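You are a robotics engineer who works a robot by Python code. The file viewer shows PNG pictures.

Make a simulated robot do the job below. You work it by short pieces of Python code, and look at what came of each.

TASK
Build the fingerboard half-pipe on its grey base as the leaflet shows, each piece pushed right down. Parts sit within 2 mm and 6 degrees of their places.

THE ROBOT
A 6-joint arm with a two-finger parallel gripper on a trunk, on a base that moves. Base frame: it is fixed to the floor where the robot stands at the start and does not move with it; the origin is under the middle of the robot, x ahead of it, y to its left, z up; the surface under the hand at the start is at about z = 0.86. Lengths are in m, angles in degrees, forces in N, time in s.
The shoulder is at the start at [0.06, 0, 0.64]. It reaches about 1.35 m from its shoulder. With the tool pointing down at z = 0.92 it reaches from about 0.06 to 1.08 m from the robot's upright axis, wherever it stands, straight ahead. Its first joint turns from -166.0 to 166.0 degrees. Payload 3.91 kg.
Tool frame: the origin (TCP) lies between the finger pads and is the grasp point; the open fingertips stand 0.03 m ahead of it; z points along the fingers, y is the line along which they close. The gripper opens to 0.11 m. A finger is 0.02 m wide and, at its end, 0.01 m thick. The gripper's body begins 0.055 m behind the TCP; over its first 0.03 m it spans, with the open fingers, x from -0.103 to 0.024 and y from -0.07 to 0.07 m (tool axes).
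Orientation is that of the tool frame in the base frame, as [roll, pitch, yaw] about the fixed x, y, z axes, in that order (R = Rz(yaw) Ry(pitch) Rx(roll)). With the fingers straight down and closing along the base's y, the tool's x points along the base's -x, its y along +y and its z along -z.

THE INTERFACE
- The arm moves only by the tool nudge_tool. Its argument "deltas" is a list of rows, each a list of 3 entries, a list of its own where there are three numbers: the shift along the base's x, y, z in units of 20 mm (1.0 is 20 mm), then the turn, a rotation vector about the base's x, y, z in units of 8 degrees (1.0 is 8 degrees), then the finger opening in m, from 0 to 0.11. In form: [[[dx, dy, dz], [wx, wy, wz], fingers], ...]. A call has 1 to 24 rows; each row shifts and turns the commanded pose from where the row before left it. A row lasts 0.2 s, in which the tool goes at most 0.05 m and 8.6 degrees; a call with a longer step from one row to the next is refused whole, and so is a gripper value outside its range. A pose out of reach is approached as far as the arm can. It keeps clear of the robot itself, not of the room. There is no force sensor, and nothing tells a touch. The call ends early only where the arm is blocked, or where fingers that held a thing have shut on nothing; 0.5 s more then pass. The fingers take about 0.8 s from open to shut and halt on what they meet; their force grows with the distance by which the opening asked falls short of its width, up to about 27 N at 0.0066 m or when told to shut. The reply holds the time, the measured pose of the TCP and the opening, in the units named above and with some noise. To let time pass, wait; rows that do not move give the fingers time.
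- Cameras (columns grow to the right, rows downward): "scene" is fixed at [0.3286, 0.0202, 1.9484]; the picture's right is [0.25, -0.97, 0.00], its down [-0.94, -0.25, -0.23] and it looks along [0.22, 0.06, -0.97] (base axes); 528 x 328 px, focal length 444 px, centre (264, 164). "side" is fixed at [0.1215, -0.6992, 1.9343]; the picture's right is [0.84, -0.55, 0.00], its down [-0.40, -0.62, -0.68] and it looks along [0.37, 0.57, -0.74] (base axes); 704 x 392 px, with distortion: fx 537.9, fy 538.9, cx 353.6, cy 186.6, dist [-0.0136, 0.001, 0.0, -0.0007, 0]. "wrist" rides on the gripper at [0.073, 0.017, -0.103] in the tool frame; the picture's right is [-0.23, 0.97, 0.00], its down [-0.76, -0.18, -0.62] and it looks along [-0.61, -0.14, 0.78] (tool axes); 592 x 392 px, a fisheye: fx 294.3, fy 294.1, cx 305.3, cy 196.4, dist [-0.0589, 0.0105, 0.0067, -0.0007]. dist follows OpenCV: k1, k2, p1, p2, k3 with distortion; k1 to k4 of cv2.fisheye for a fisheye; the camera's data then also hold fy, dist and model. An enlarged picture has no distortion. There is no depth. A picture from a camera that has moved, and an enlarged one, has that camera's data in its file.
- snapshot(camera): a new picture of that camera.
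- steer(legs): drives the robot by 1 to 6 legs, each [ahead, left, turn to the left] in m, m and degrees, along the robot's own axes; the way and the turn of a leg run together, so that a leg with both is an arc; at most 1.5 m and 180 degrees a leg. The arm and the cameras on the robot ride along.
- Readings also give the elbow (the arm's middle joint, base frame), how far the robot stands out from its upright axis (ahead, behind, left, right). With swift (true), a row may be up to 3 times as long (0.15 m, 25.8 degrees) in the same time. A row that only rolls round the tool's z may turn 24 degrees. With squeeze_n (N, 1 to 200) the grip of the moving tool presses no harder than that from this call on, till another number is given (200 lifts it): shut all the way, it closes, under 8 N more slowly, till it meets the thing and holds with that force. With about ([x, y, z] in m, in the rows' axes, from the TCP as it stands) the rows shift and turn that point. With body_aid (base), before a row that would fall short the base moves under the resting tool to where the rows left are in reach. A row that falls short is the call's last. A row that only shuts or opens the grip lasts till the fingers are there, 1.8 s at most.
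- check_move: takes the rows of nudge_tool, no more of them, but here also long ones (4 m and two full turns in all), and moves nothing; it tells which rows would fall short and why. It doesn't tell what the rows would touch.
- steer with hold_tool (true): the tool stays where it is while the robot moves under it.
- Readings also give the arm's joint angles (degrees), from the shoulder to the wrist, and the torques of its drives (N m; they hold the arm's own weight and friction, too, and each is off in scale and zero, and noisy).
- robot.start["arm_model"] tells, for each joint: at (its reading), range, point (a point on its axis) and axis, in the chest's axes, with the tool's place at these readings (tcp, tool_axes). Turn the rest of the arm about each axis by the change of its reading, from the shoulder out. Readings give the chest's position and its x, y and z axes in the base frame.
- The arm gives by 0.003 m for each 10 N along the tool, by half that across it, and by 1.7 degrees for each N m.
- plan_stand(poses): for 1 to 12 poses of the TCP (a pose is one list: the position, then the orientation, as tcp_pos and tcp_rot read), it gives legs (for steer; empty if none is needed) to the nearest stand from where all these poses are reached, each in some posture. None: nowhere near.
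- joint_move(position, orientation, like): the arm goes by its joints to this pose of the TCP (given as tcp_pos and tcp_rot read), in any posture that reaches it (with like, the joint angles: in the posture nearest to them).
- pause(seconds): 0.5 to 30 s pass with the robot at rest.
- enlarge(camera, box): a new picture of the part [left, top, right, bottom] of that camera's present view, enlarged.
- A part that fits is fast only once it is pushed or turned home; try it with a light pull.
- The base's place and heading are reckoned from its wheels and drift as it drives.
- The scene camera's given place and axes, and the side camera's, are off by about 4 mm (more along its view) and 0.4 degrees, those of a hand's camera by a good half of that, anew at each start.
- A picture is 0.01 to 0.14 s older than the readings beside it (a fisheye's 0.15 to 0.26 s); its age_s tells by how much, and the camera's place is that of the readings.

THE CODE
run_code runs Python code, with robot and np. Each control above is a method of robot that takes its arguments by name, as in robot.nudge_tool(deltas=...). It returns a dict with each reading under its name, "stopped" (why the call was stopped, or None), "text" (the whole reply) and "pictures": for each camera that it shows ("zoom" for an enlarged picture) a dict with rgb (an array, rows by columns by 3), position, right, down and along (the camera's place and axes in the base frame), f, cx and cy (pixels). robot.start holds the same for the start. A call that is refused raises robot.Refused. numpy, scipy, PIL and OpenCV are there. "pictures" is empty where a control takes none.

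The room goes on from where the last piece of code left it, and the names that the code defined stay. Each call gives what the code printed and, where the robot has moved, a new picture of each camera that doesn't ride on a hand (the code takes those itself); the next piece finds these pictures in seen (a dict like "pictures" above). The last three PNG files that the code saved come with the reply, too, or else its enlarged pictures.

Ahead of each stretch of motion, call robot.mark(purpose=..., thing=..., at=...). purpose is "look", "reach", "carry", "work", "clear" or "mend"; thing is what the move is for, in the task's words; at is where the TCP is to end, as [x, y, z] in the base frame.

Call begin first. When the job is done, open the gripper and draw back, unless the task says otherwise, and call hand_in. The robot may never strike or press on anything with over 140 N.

Request:
begin()

```text
The code runs in /workdir/runs/start0.
time_s: 0.0
tcp_pos: [0.6088, 0.3293, 1.1256]
tcp_rot: [-179.9, -0.1, 180.0]
width: 0.1101
joint angles: [-31.1, 5.0, 0.0, 78.7, -0.1, 96.2, 31.1]
joint torques: [-1.63, -20.97, 1.36, -20.49, -0.22, -0.37, -0.26]
elbow: [0.1432, 0.049, 1.2258]
robot x, y, heading: [0.0003, 0.0009, 0.0]
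stands out: [0.729, 0.305, 0.4, 0.305]
chest position: [0.0628, 0.0015, 0.6381]
chest axes: [[1.0, 0.0, -0.0031], [0.0, 1.0, -0.0013], [0.0031, 0.0013, 1.0]]
at 0 s; pictures: scene, side
```

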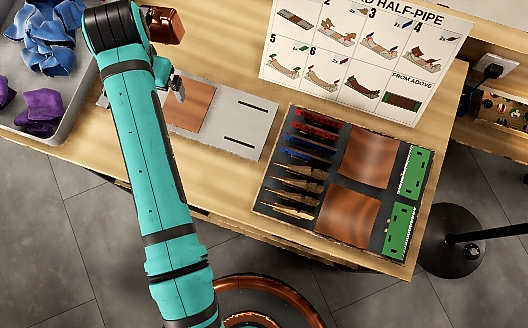

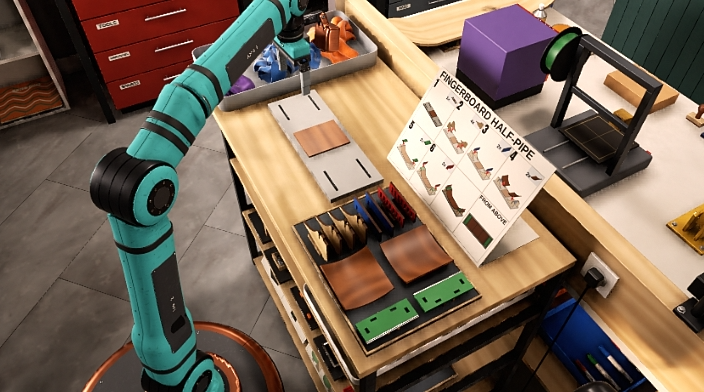

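```python
from PIL import Image
import cv2
def save(p,name,scale=1):
    im=Image.fromarray(p['rgb'] if isinstance(p,dict) else p)
    if scale!=1: im=im.resize((int(im.width*scale),int(im.height*scale)),Image.LANCZOS)
    im.save(name)
print(robot.start.keys())
print(robot.start['arm_model'])
r=robot.enlarge(camera='side',box=[380,60,570,270]); z=r['pictures']['zoom']; print({k:v for k,v in z.items() if k!='rgb'}, z['rgb'].shape); save(z,'a.png')
r=robot.enlarge(camera='scene',box=[250,0,480,135]); z=r['pictures']['zoom']; print({k:v for k,v in z.items() if k!='rgb'}, z['rgb'].shape); save(z,'b.png')
r=robot.enlarge(camera='scene',box=[240,95,450,280]); z=r['pictures']['zoom']; save(z,'c.png')
```

```text
dict_keys(['stopped', 'text', 'time_s', 'tcp_pos', 'tcp_rot', 'width', 'joint angles', 'joint torques', 'elbow', 'robot x, y, heading', 'stands out', 'chest position', 'chest axes', 'pictures', 'arm_model'])
{'at': [-31.08, 4.96, 0.0, 78.68, -0.05, 96.25, 31.07], 'range': [[-164.0, 164.0], [-84.0, 118.0], [0.0, 0.0], [2.0, 147.0], [-164.0, 164.0], [-115.0, 115.0], [-172.0, 172.0]], 'point': [[-0.0015, -0.0006, -0.1493], [-0.002, -0.0008, 0.0007], [0.0107, 0.0069, 0.1779], [0.0796, 0.0487, 0.5876], [0.224, 0.1358, 0.6535], [0.5406, 0.3266, 0.6959], [0.541, 0.3267, 0.6259]], 'axis': [[0.0031, 0.0013, -1.0], [-0.5162, 0.8565, -0.0005], [0.0, 0.0, 0.0], [-0.5162, 0.8565, -0.0005], [0.8509, 0.5129, 0.114], [-0.5161, 0.8565, -0.0014], [0.0051, 0.0015, -1.0]], 'slides': [False, False, False, False, False, False, False], 'tcp': [0.5417, 0.3269, 0.4909], 'tool_axes': [[-1.0, 0.0001, -0.0051], [0.0001, 1.0, 0.0015], [0.0051, 0.0015, -1.0]]}
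{'position': array([ 0.1215, -0.6992,  1.9343]), 'right': array([ 0.8384, -0.545 ,  0.    ]), 'down': array([-0.4014, -0.6175, -0.6765]), 'along': array([ 0.3687,  0.5672, -0.7365]), 'f': 998.4, 'cx': 125.8, 'cy': 235.3, 'age_s': 0.044} (390, 704, 3)
{'position': array([0.3286, 0.0202, 1.9484]), 'right': array([ 0.2534, -0.9674,  0.    ]), 'down': array([-0.941 , -0.2465, -0.2317]), 'along': array([ 0.2242,  0.0587, -0.9728]), 'f': 1019.9, 'cx': 32.1, 'cy': 376.5, 'age_s': 0.041} (328, 528, 3)
at 0 s; pictures: a.png, b.png, c.png
```

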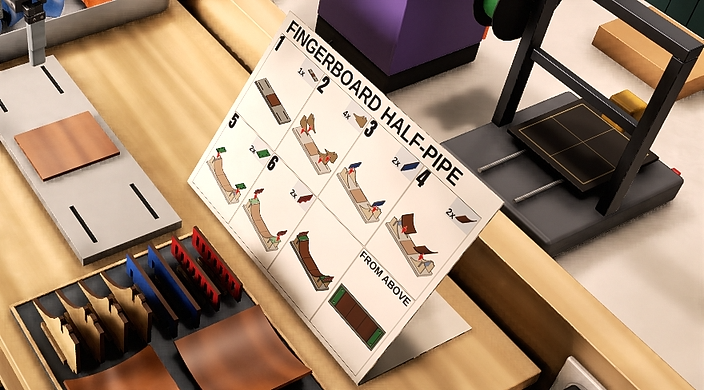

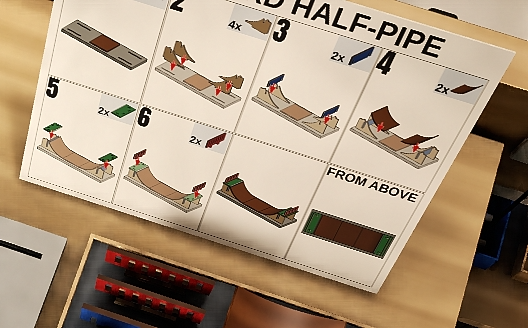

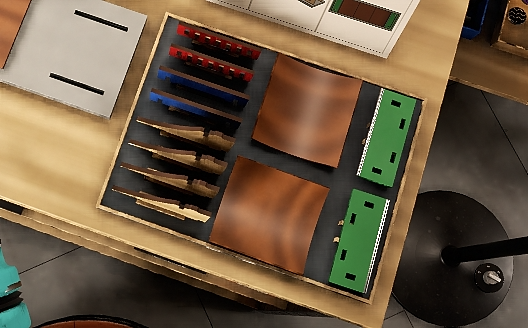

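```python
def zoom(cam,box,name=None,scale=1):
    z=robot.enlarge(camera=cam,box=box)['pictures']['zoom']
    if name: save(z,name,scale)
    return z
zs=[zoom('scene',b) for b in ([270,0,340,44],[310,5,380,55],[350,8,420,62],[395,18,465,76])]
im=np.vstack([np.hstack([zs[0]['rgb'],zs[1]['rgb']]),np.hstack([zs[2]['rgb'],zs[3]['rgb']])]); save(im,'a.png',1.5)
zs=[zoom('scene',b) for b in ([255,32,325,84],[295,42,365,96],[335,58,405,108],[372,68,442,120])]
im=np.vstack([np.hstack([zs[0]['rgb'],zs[1]['rgb']]),np.hstack([zs[2]['rgb'],zs[3]['rgb']])]); save(im,'b.png',1.5)
```

```text
at 0 s; pictures: a.png, b.png
```

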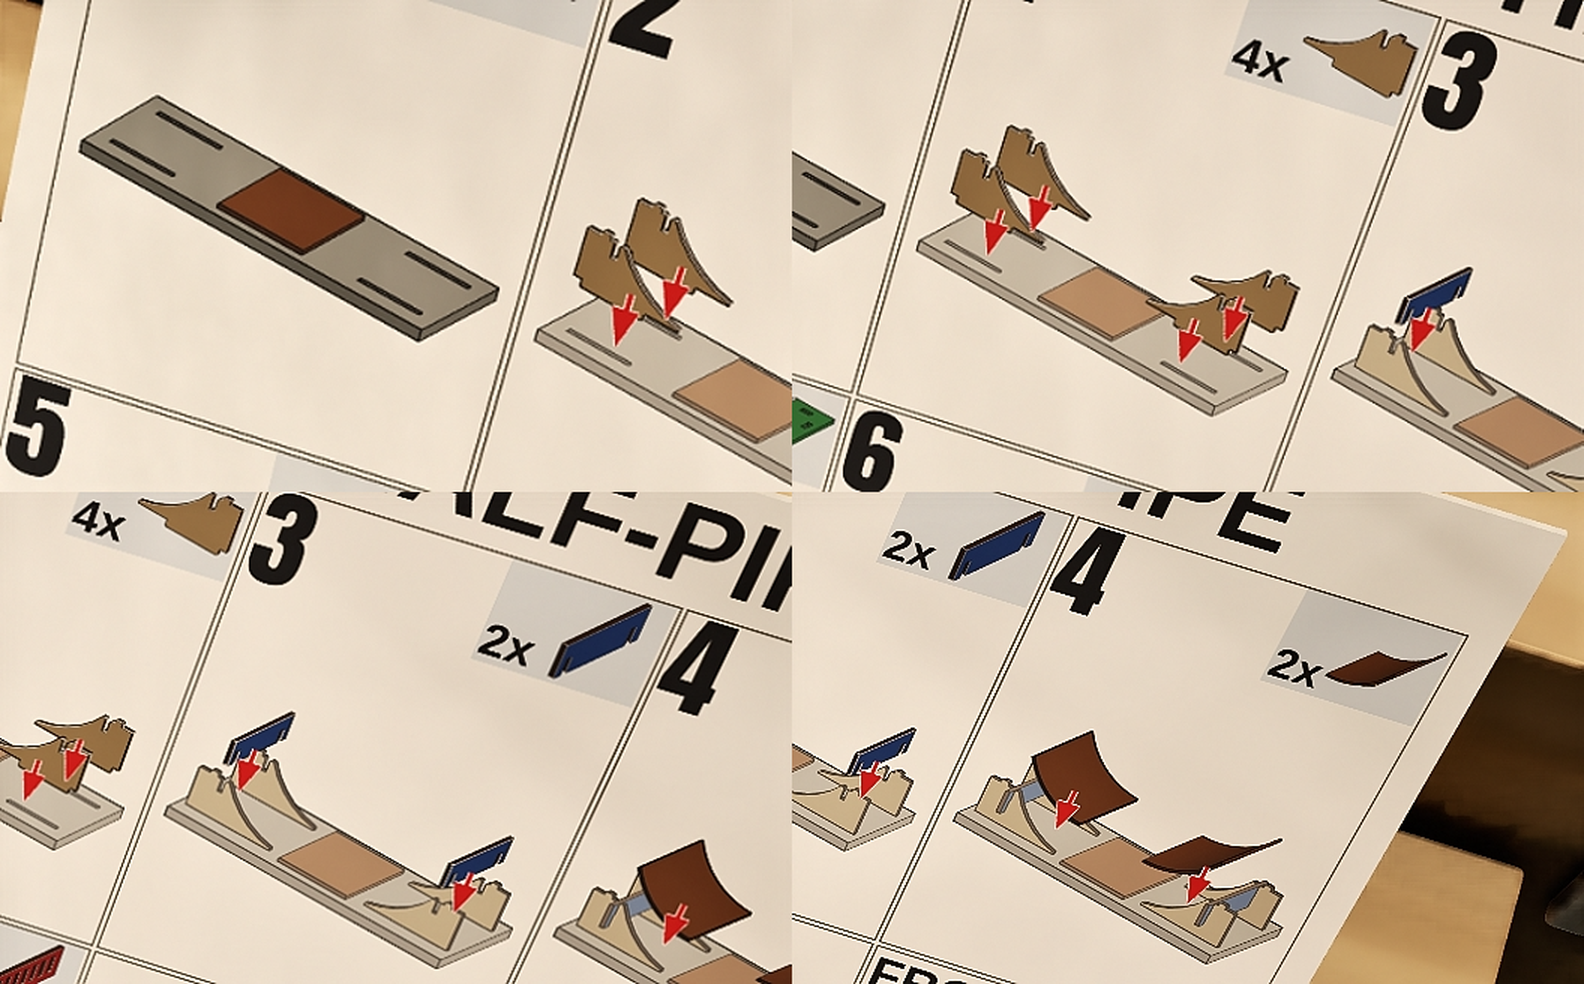

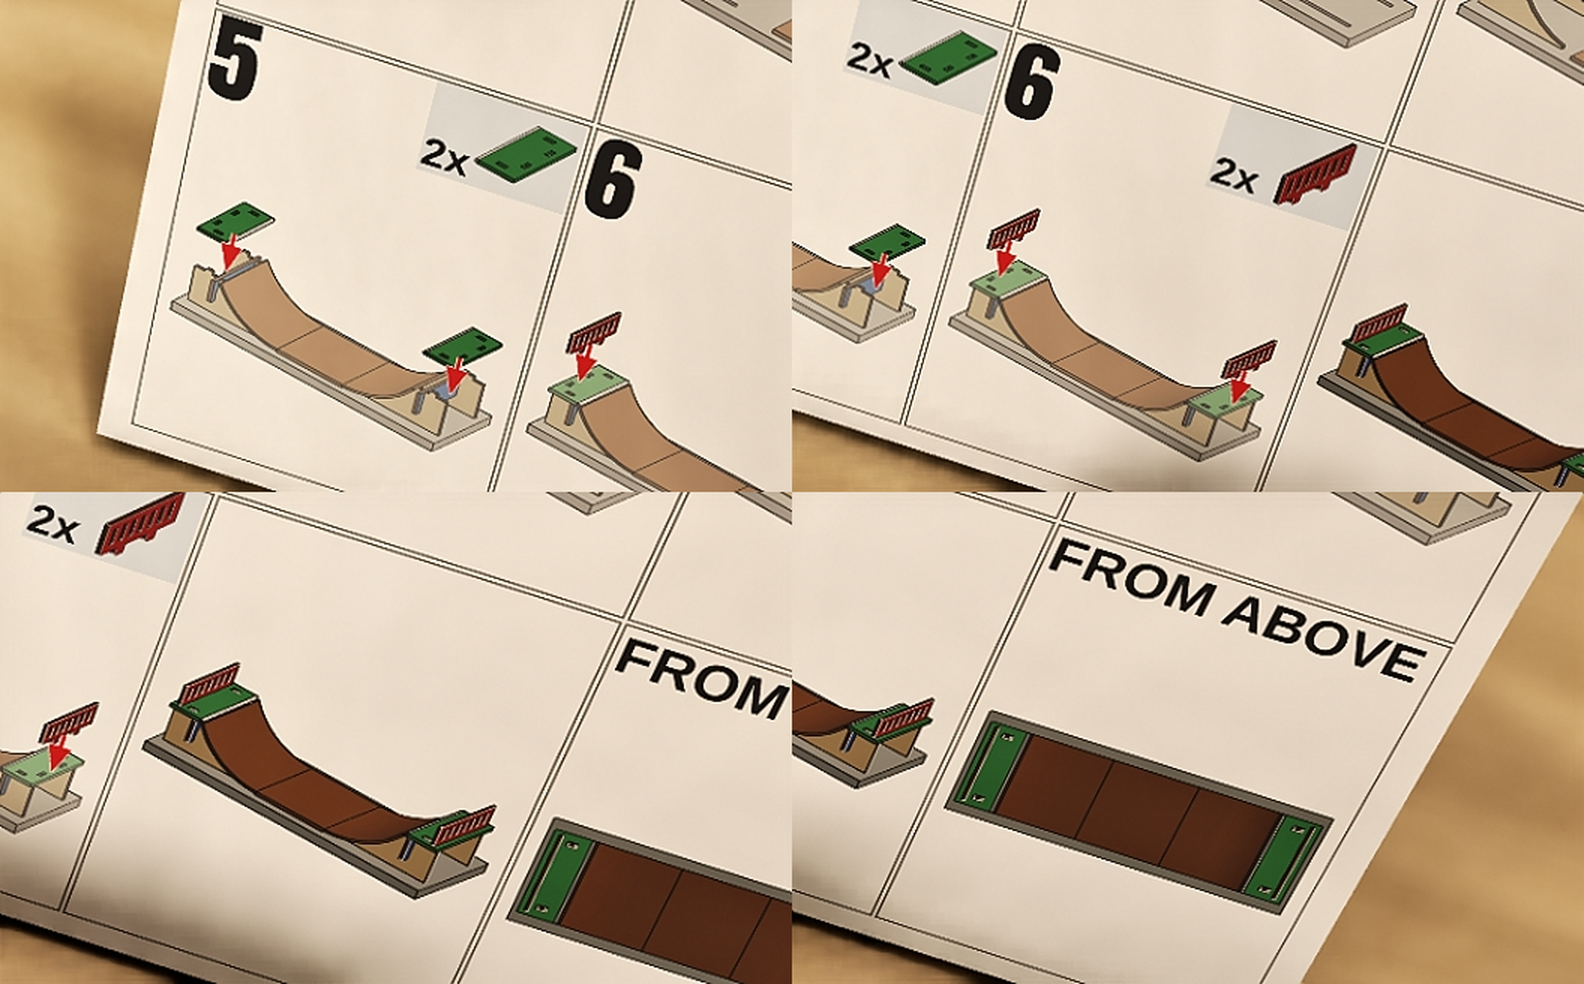

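```python
zs=[zoom('scene',b) for b in ([255,160,343,222],[272,100,360,172],[370,140,458,200],[355,195,443,270])]
im=np.vstack([np.hstack([zs[0]['rgb'],zs[1]['rgb']]),np.hstack([zs[2]['rgb'],zs[3]['rgb']])]); save(im,'a.png',1.5)
zs=[zoom('side',b) for b in ([285,200,402,266],[335,175,452,241],[310,245,427,315],[370,220,487,290])]
im=np.vstack([np.hstack([zs[0]['rgb'],zs[1]['rgb']]),np.hstack([zs[2]['rgb'],zs[3]['rgb']])]); save(im,'b.png',1.2)
zs=[zoom('side',b) for b in ([335,285,452,351],[385,260,502,326],[280,140,397,206],[245,85,362,160])]
im=np.vstack([np.hstack([zs[0]['rgb'],zs[1]['rgb']]),np.hstack([zs[2]['rgb'],zs[3]['rgb']])]); save(im,'c.png',1.2)
```

```text
at 0 s; pictures: a.png, b.png, c.png
```

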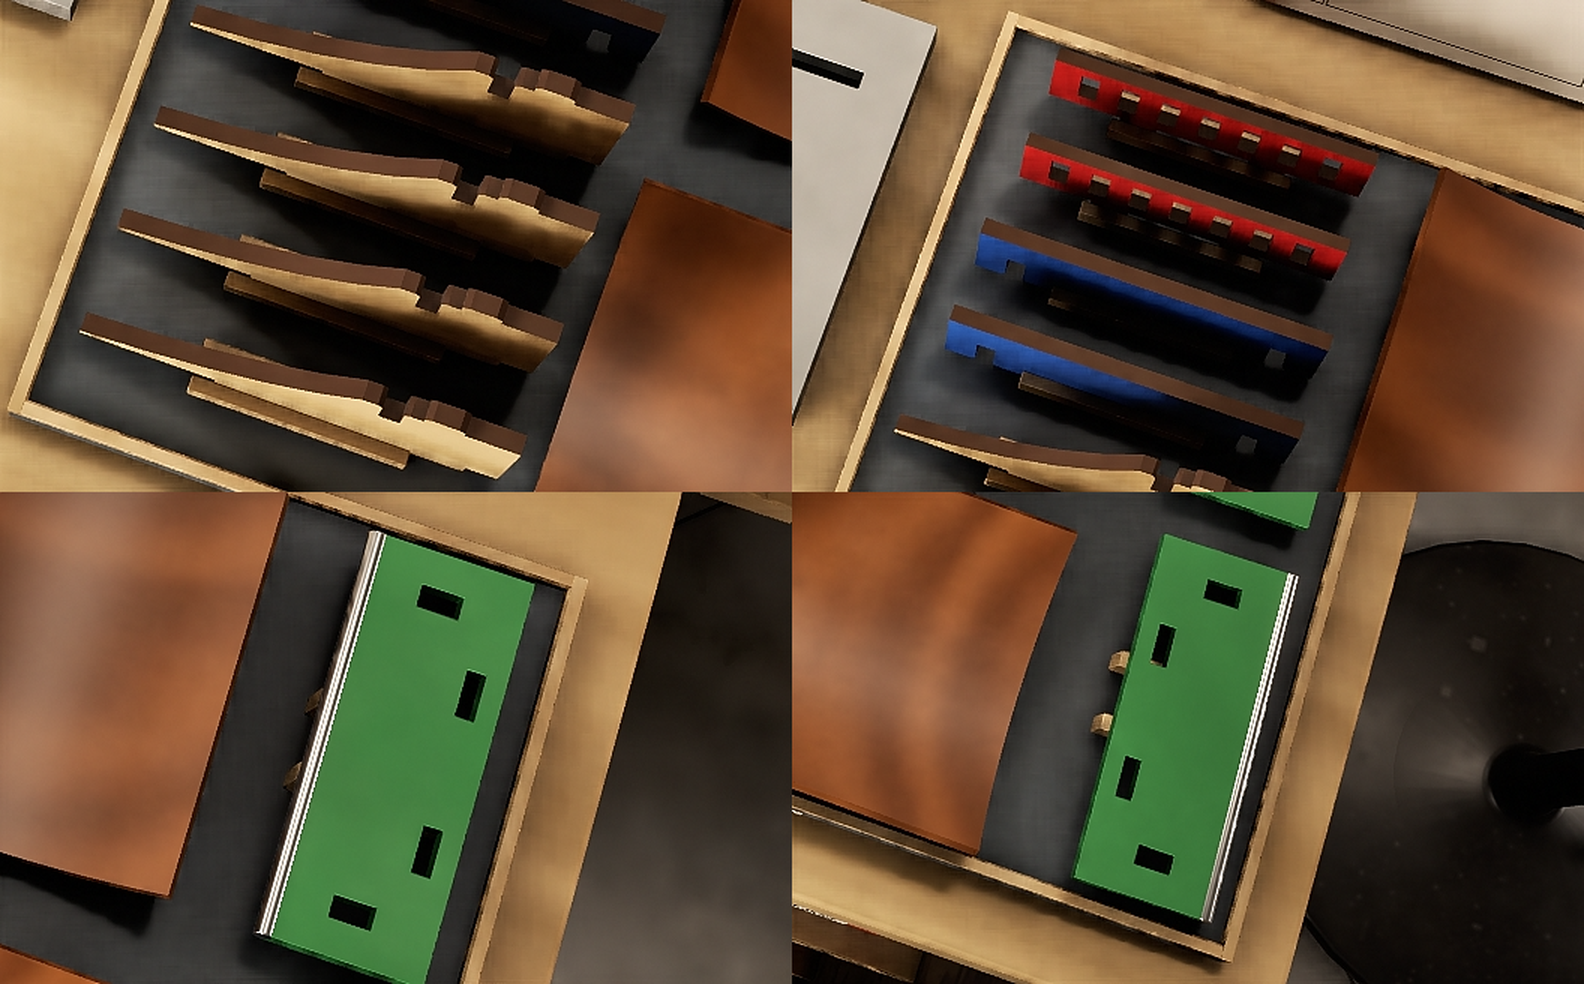

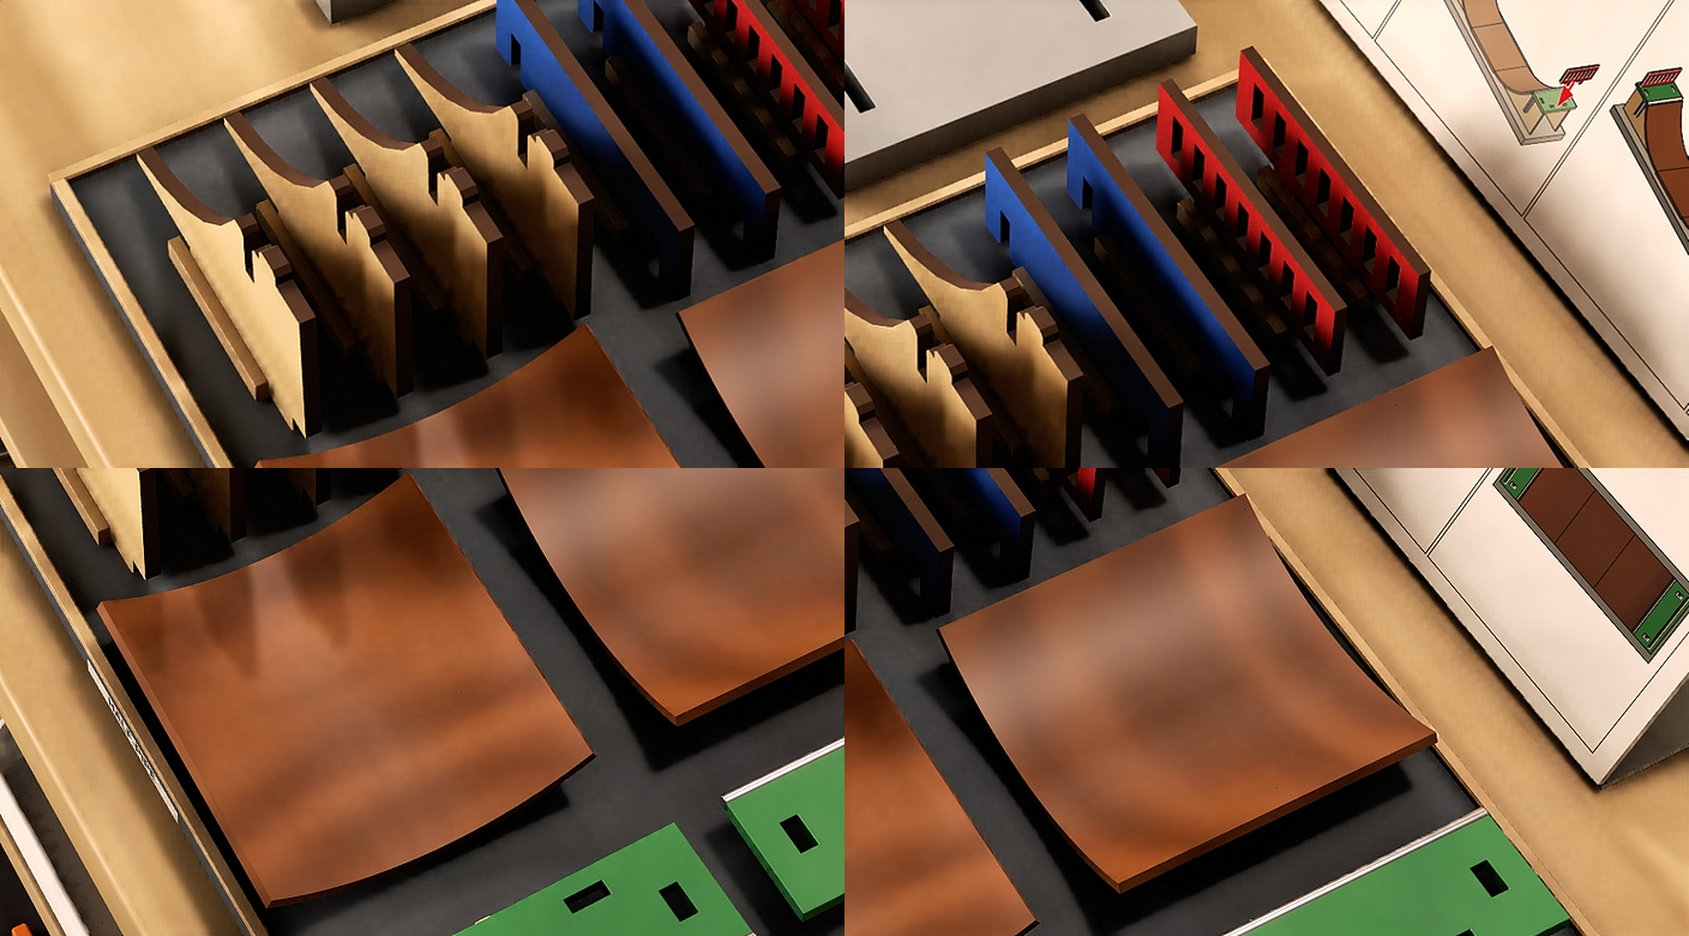

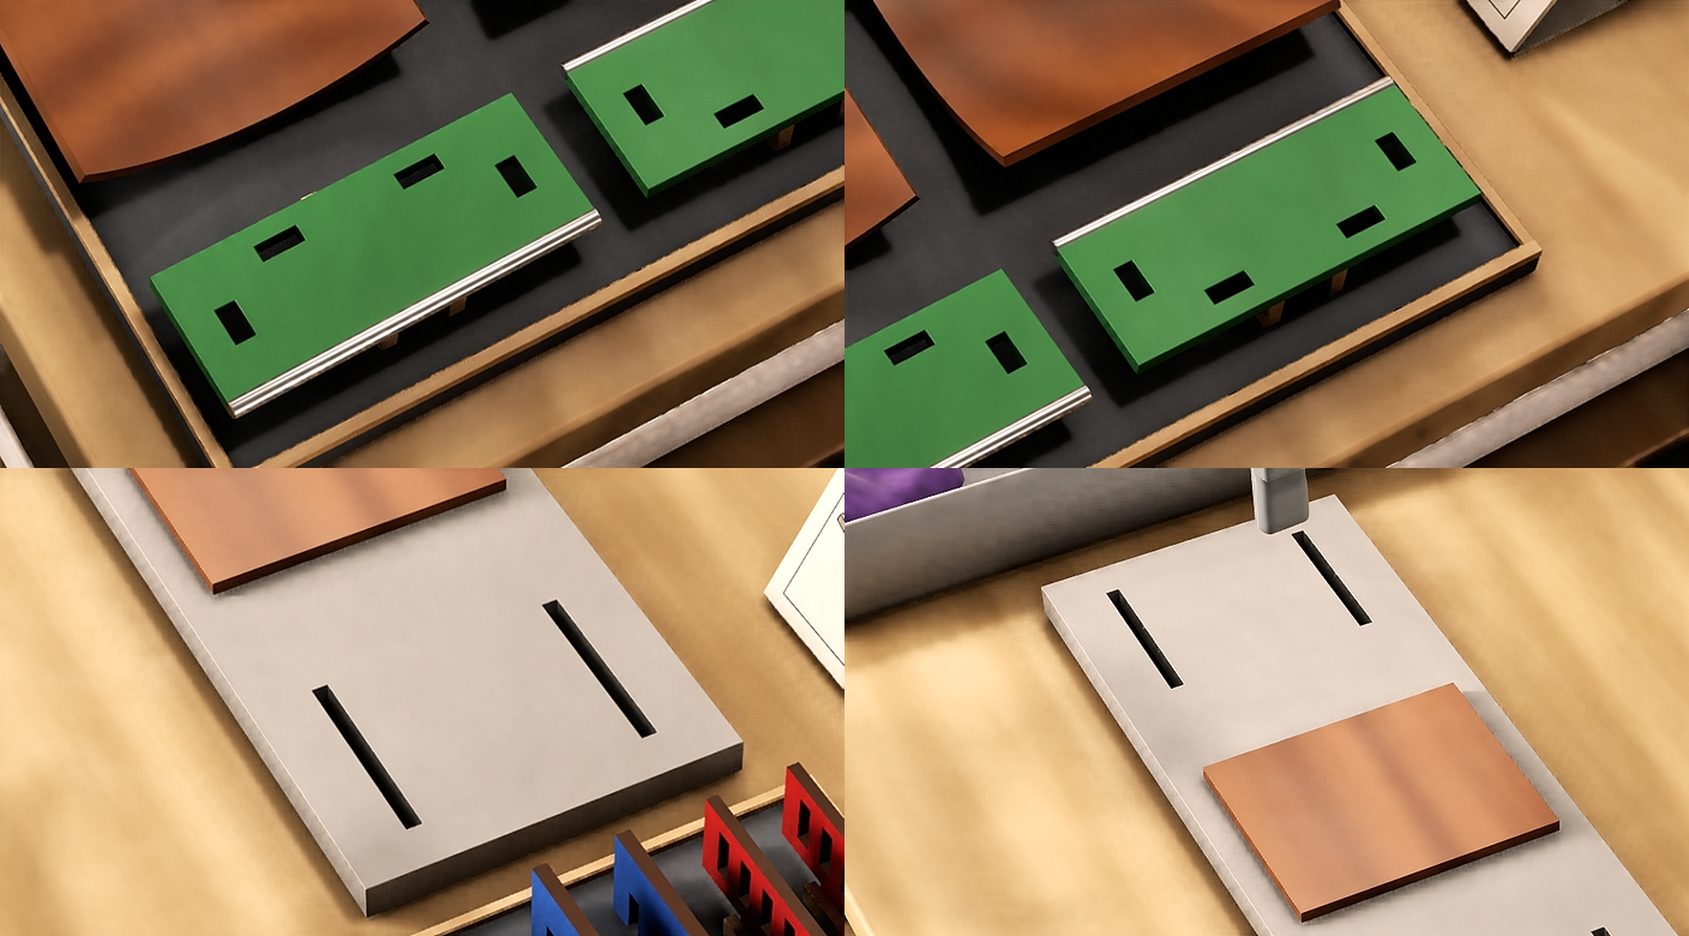

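```python
r=robot.snapshot(camera='wrist'); w=r['pictures']['wrist']; print({k:v for k,v in w.items() if k!='rgb'}); save(w,'a.png',2)
print(r['text'])
z=zoom('wrist',[150,60,450,260],'b.png',2); print({k:v for k,v in z.items() if k!='rgb'})
import os; print(os.listdir('.'))
```

```text
{'position': array([0.5353, 0.348 , 1.227 ]), 'right': array([ 0.2266,  0.974 , -0.    ]), 'down': array([ 0.7622, -0.1774,  0.6225]), 'along': array([ 0.6063, -0.141 , -0.7826]), 'f': 294.3, 'cx': 305.3, 'cy': 196.4, 'fy': 294.1, 'dist': array([-0.0589,  0.0105,  0.0067, -0.0007]), 'model': 'fisheye', 'age_s': 0.168}
taken
{'position': array([0.5353, 0.348 , 1.227 ]), 'right': array([ 0.2266,  0.974 , -0.    ]), 'down': array([ 0.7622, -0.1774,  0.6225]), 'along': array([ 0.6063, -0.141 , -0.7826]), 'f': 467.7, 'cx': 309.1, 'cy': 373.5, 'age_s': 0.168}
['now.json', '.link', '.new', 'a.png', '.mark', 'c.png', '.shown', 'printed.txt', 'pics', 'b.png']
at 0 s; pictures: a.png, b.png
```

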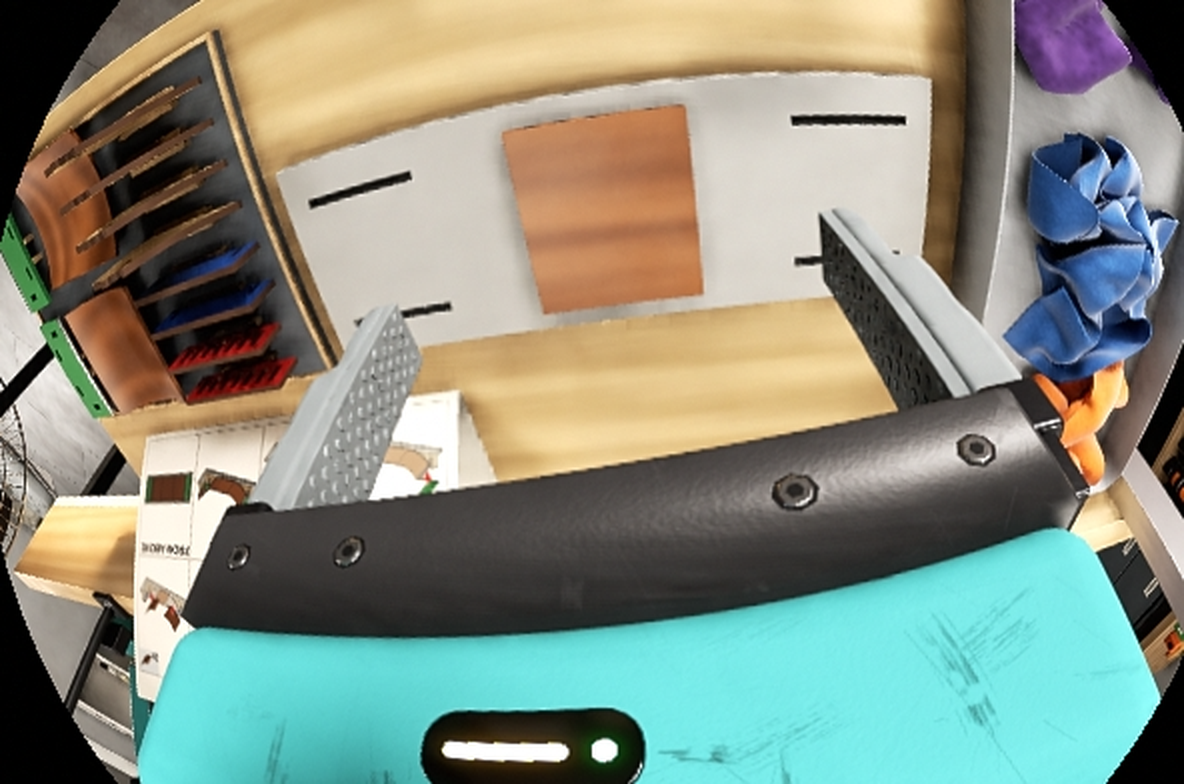

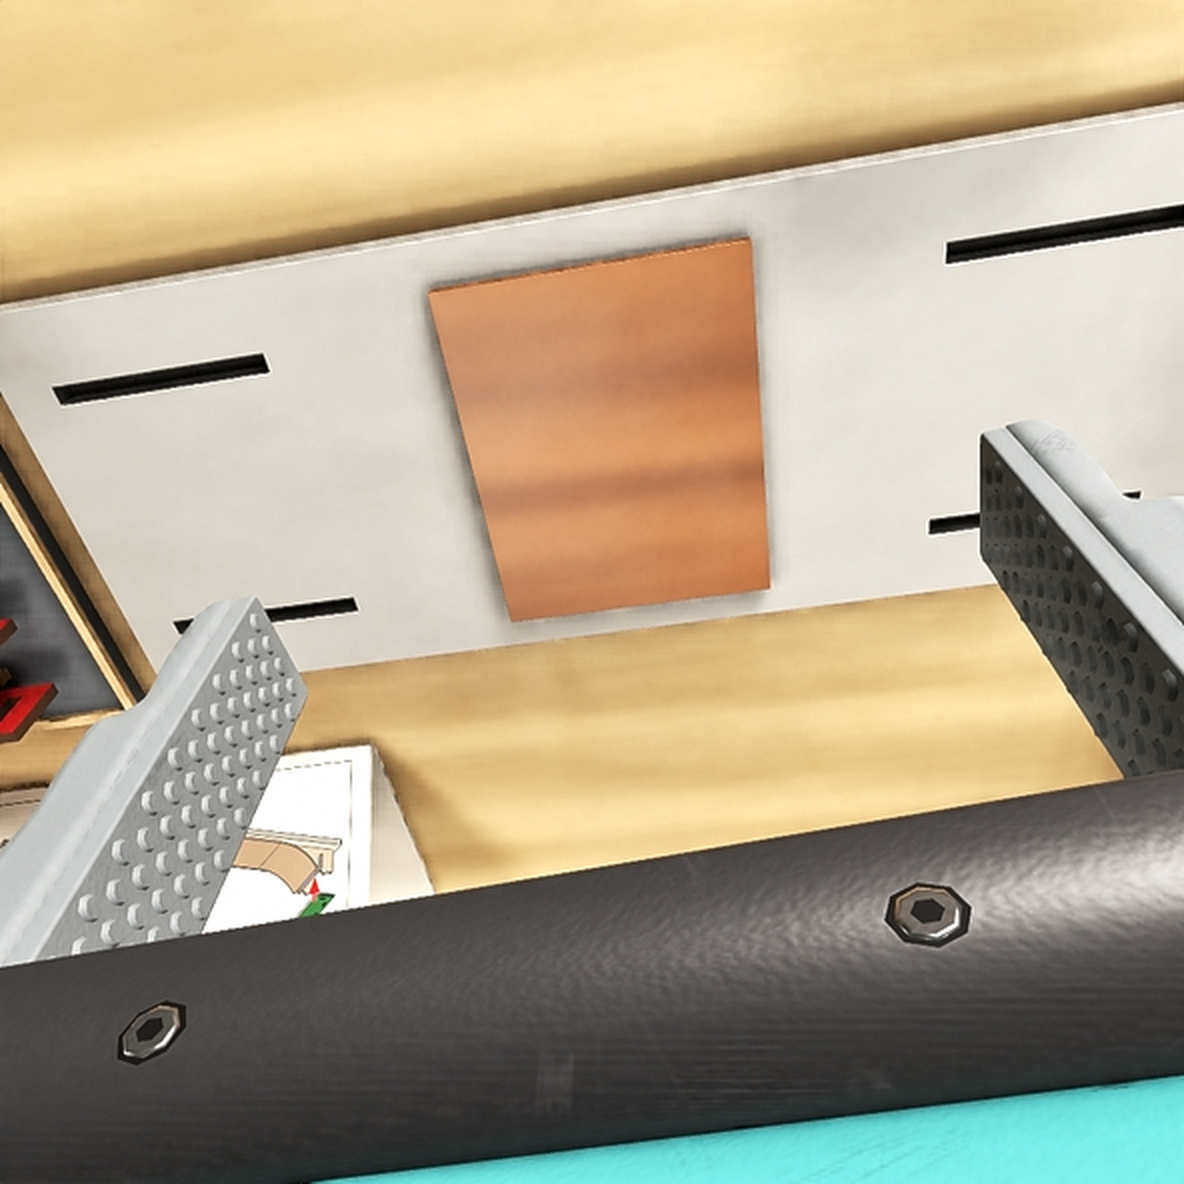

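```python
from scipy.spatial.transform import Rotation as Rot
from scipy.optimize import least_squares
from PIL import ImageDraw
import copy, time
np.set_printoptions(precision=4,suppress=True,linewidth=160)
def camR(c):
    R=np.array([c['right'],c['down'],c['along']],float).T
    U,S,Vt=np.linalg.svd(R); return U@Vt
def proj(c,P):
    P=np.atleast_2d(np.asarray(P,float)); q=(P-c['position'])@camR(c)
    if c.get('model')=='fisheye':
        x=q[:,0]/q[:,2];y=q[:,1]/q[:,2]; r=np.hypot(q[:,0],q[:,1]); th=np.arctan2(r,q[:,2]); k=c['dist']
        td=th*(1+k[0]*th**2+k[1]*th**4+k[2]*th**6+k[3]*th**8)
        return np.c_[c['cx']+c['f']*td*q[:,0]/r, c['cy']+c['fy']*td*q[:,1]/r]
    return np.c_[c['cx']+c['f']*q[:,0]/q[:,2], c['cy']+c.get('fy',c['f'])*q[:,1]/q[:,2]]
def ray(c,uv):
    d=camR(c)@np.array([(uv[0]-c['cx'])/c['f'],(uv[1]-c['cy'])/c['f'],1]); return d/np.linalg.norm(d)
def onz(c,uv,z):
    d=ray(c,uv); return c['position']+d*(z-c['position'][2])/d[2]
def tri(obs):
    A=np.zeros((3,3));b=np.zeros(3)
    for c,uv in obs:
        d=ray(c,uv);M=np.eye(3)-np.outer(d,d);A+=M;b+=M@c['position']
    P=np.linalg.solve(A,b)
    return P,[np.linalg.norm(np.cross(P-c['position'],ray(c,uv))) for c,uv in obs]
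for cam,box in (('scene',[200,100,288,154]),('scene',[200,100,244,127]),('scene',[220,137,308,191]),('side',[300,150,417,215]),('wrist',[256,147,354,245]),('wrist',[100,50,198,148])):
    t=time.time();z=zoom(cam,box);print(cam,z['f'],z['cx'],z['cy'],z['rgb'].shape,time.time()-t)
print({k:v for k,v in robot.start['pictures']['scene'].items() if k!='rgb'})
print({k:v for k,v in robot.start['pictures']['side'].items() if k!='rgb'})
zoom('scene',[100,0,230,120],'a.png',2); zoom('side',[220,0,370,110],'b.png',2)
```

```text
scene 2665.7 384.0 386.0 (328, 528, 3) 0.46831393241882324
scene 5331.3 768.0 770.0 (328, 528, 3) 0.8254051208496094
scene 2665.7 264.0 164.0 (328, 528, 3) 0.6713705062866211
side 3235.8 322.2 219.9 (390, 704, 3) 1.1130187511444092
wrist 1735.6 297.8 298.2 (592, 592, 3) 2.2260332107543945
wrist 962.4 966.8 725.5 (592, 592, 3) 2.220240831375122
{'position': array([0.3286, 0.0202, 1.9484]), 'right': array([ 0.2534, -0.9674,  0.    ]), 'down': array([-0.941 , -0.2465, -0.2317]), 'along': array([ 0.2242,  0.0587, -0.9728]), 'f': 444.3, 'cx': 264.0, 'cy': 164.0, 'age_s': 0.041}
{'position': array([ 0.1215, -0.6992,  1.9343]), 'right': array([ 0.8384, -0.545 ,  0.    ]), 'down': array([-0.4014, -0.6175, -0.6765]), 'along': array([ 0.3687,  0.5672, -0.7365]), 'f': 537.9, 'cx': 353.6, 'cy': 186.6, 'fy': 538.9, 'dist': array([-0.0136,  0.001 ,  0.    , -0.0007,  0.    ]), 'model': 'radial', 'age_s': 0.044}
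at 0 s; pictures: a.png, b.png
```

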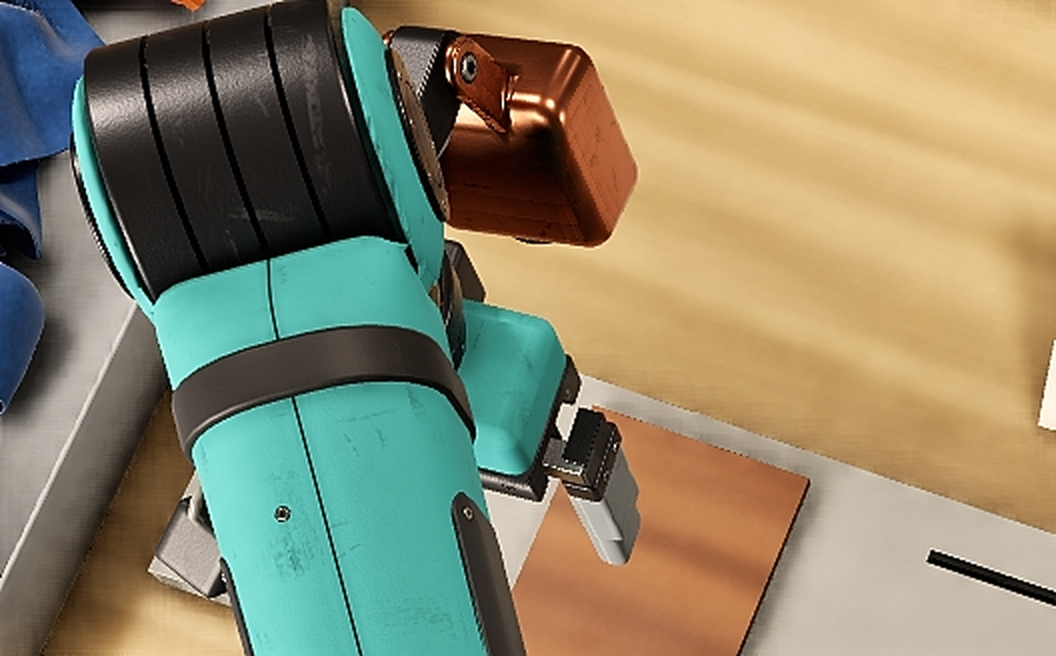

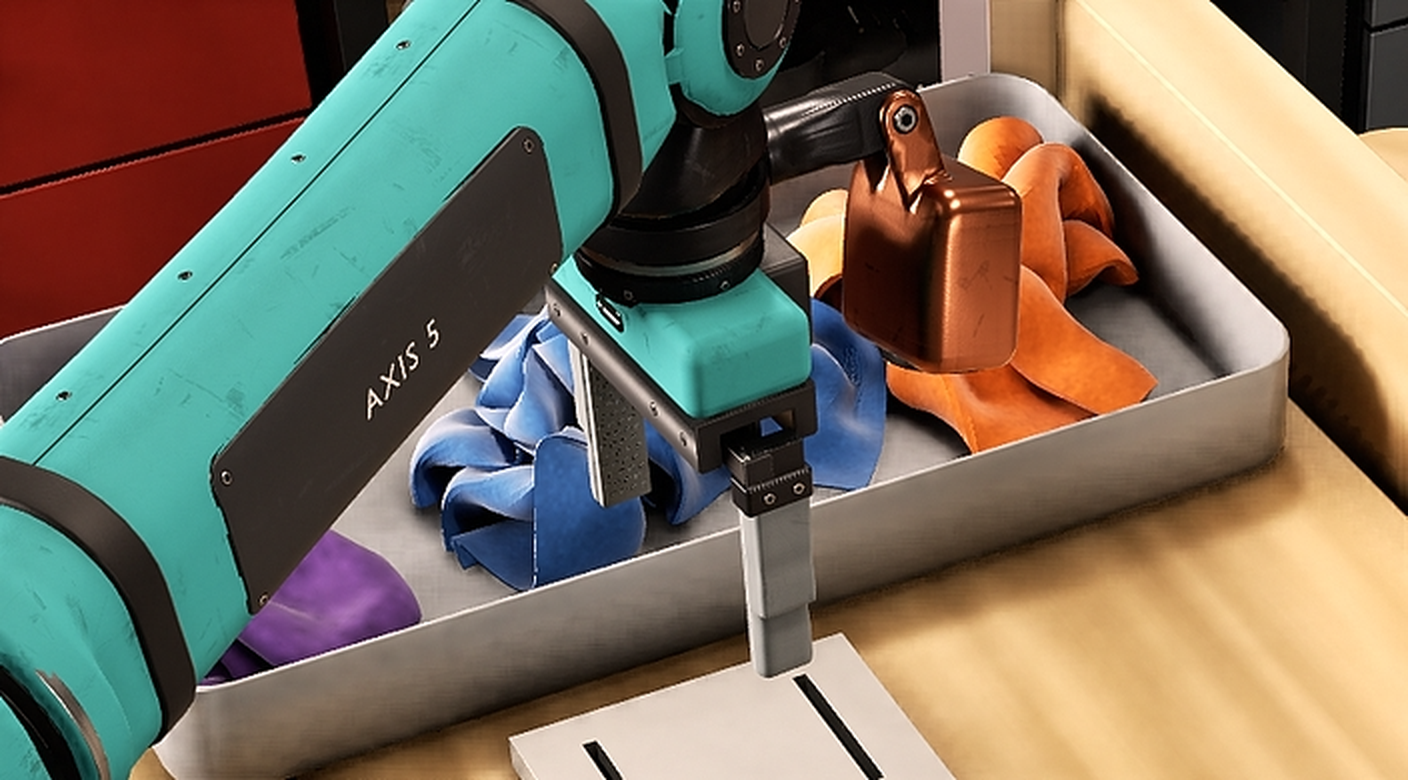

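```python
SZ={'scene':(528,328),'side':(704,392),'wrist':(592,392)}
TILE={'scene':(88,54),'side':(117,65),'wrist':(98,98)}
def mosaic(cam,box,f=None,tile=None):
    tw,th=tile or TILE[cam]
    l,t,r_,b=box; W,H=SZ[cam]
    l=max(0,l);t=max(0,t);r_=min(W,r_);b=min(H,b)
    nx=max(1,int(np.ceil((r_-l-tw)/(tw-4)))+1); ny=max(1,int(np.ceil((b-t-th)/(th-4)))+1)
    xs=np.linspace(l,r_-tw,nx) if nx>1 else [np.clip((l+r_-tw)/2,0,W-tw)]
    ys=np.linspace(t,b-th,ny) if ny>1 else [np.clip((t+b-th)/2,0,H-th)]
    T=[zoom(cam,[int(x),int(y),int(x)+tw,int(y)+th]) for y in ys for x in xs]
    if len(T)==1 and f is None:
        T[0]['cam']=cam; return T[0]
    f=f or float(np.median([z['f'] for z in T]))
    lo=np.min([[-z['cx']/z['f'],-z['cy']/z['f']] for z in T],0); hi=np.max([[(z['rgb'].shape[1]-z['cx'])/z['f'],(z['rgb'].shape[0]-z['cy'])/z['f']] for z in T],0)
    cx,cy=np.round(-lo*f); Wm,Hm=np.ceil((hi-lo)*f).astype(int)
    acc=np.zeros((Hm,Wm,3),np.float32); ws=np.zeros((Hm,Wm),np.float32)
    for z in T:
        s=f/z['f']; M=np.array([[s,0,s*(0.5-z['cx'])+cx-0.5],[0,s,s*(0.5-z['cy'])+cy-0.5]])
        h,w_=z['rgb'].shape[:2]
        wt=np.minimum.outer(np.minimum(np.arange(h),np.arange(h)[::-1]),np.minimum(np.arange(w_),np.arange(w_)[::-1])).astype(np.float32)**2
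        wi=cv2.warpAffine(wt,M,(Wm,Hm)); acc+=cv2.warpAffine(z['rgb'].astype(np.float32),M,(Wm,Hm),flags=cv2.INTER_CUBIC,borderMode=cv2.BORDER_REPLICATE)*wi[...,None]; ws+=wi
    out={k:np.mean([z[k] for z in T],0) for k in('position','right','down','along')}
    out.update(f=f,cx=cx,cy=cy,rgb=np.clip(acc/np.maximum(ws,1e-6)[...,None],0,255).astype(np.uint8),cam=cam); return out
def crop(c,box,scale=2,grid=20,gamma=1,lines=(),pts=()):
    l,t,r_,b=[int(v) for v in box]
    im=Image.fromarray((255*(c['rgb']/255.)**gamma).astype(np.uint8) if gamma!=1 else c['rgb']).crop((l,t,r_,b)); im=im.resize((int(im.width*scale),int(im.height*scale)),Image.BICUBIC)
    d=ImageDraw.Draw(im)
    if grid:
        for x in range((l//grid+1)*grid,r_,grid):
            d.text(((x-l)*scale+1,0),str(x),fill=(0,255,255))
            for y in range((t//grid+1)*grid,b,grid):
                X,Y=(x-l)*scale-.5,(y-t)*scale-.5; d.line([X-2,Y,X+2,Y],fill=(0,255,255)); d.line([X,Y-2,X,Y+2],fill=(0,255,255))
        for y in range((t//grid+1)*grid,b,grid): d.text((0,(y-t)*scale-5),str(y),fill=(0,255,255))
    for L in lines:
        col=(0,255,0)
        if isinstance(L,tuple): L,col=L
        uv=(proj(c,L)-[l,t])*scale-.5; d.line([tuple(p) for p in uv],fill=col)
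    for p in pts:
        u,v=(proj(c,p)[0]-[l,t])*scale-.5; d.ellipse([u-2,v-2,u+2,v+2],outline=(255,0,255))
    return np.array(im)
t=time.time()
S0=mosaic('scene',[90,60,450,280]); print(time.time()-t)
D0=mosaic('side',[260,85,490,355]); print(time.time()-t)
print(S0['rgb'].shape,D0['rgb'].shape)
save(crop(S0,[0,0,S0['rgb'].shape[1],S0['rgb'].shape[0]],0.8,100),'a.png'); save(crop(D0,[0,0,D0['rgb'].shape[1],D0['rgb'].shape[0]],0.9,100),'b.png')
```

```text
16.442371368408203
25.639676570892334
(1324, 2160, 3) (1622, 1386, 3)
at 0 s; pictures: a.png, b.png
```

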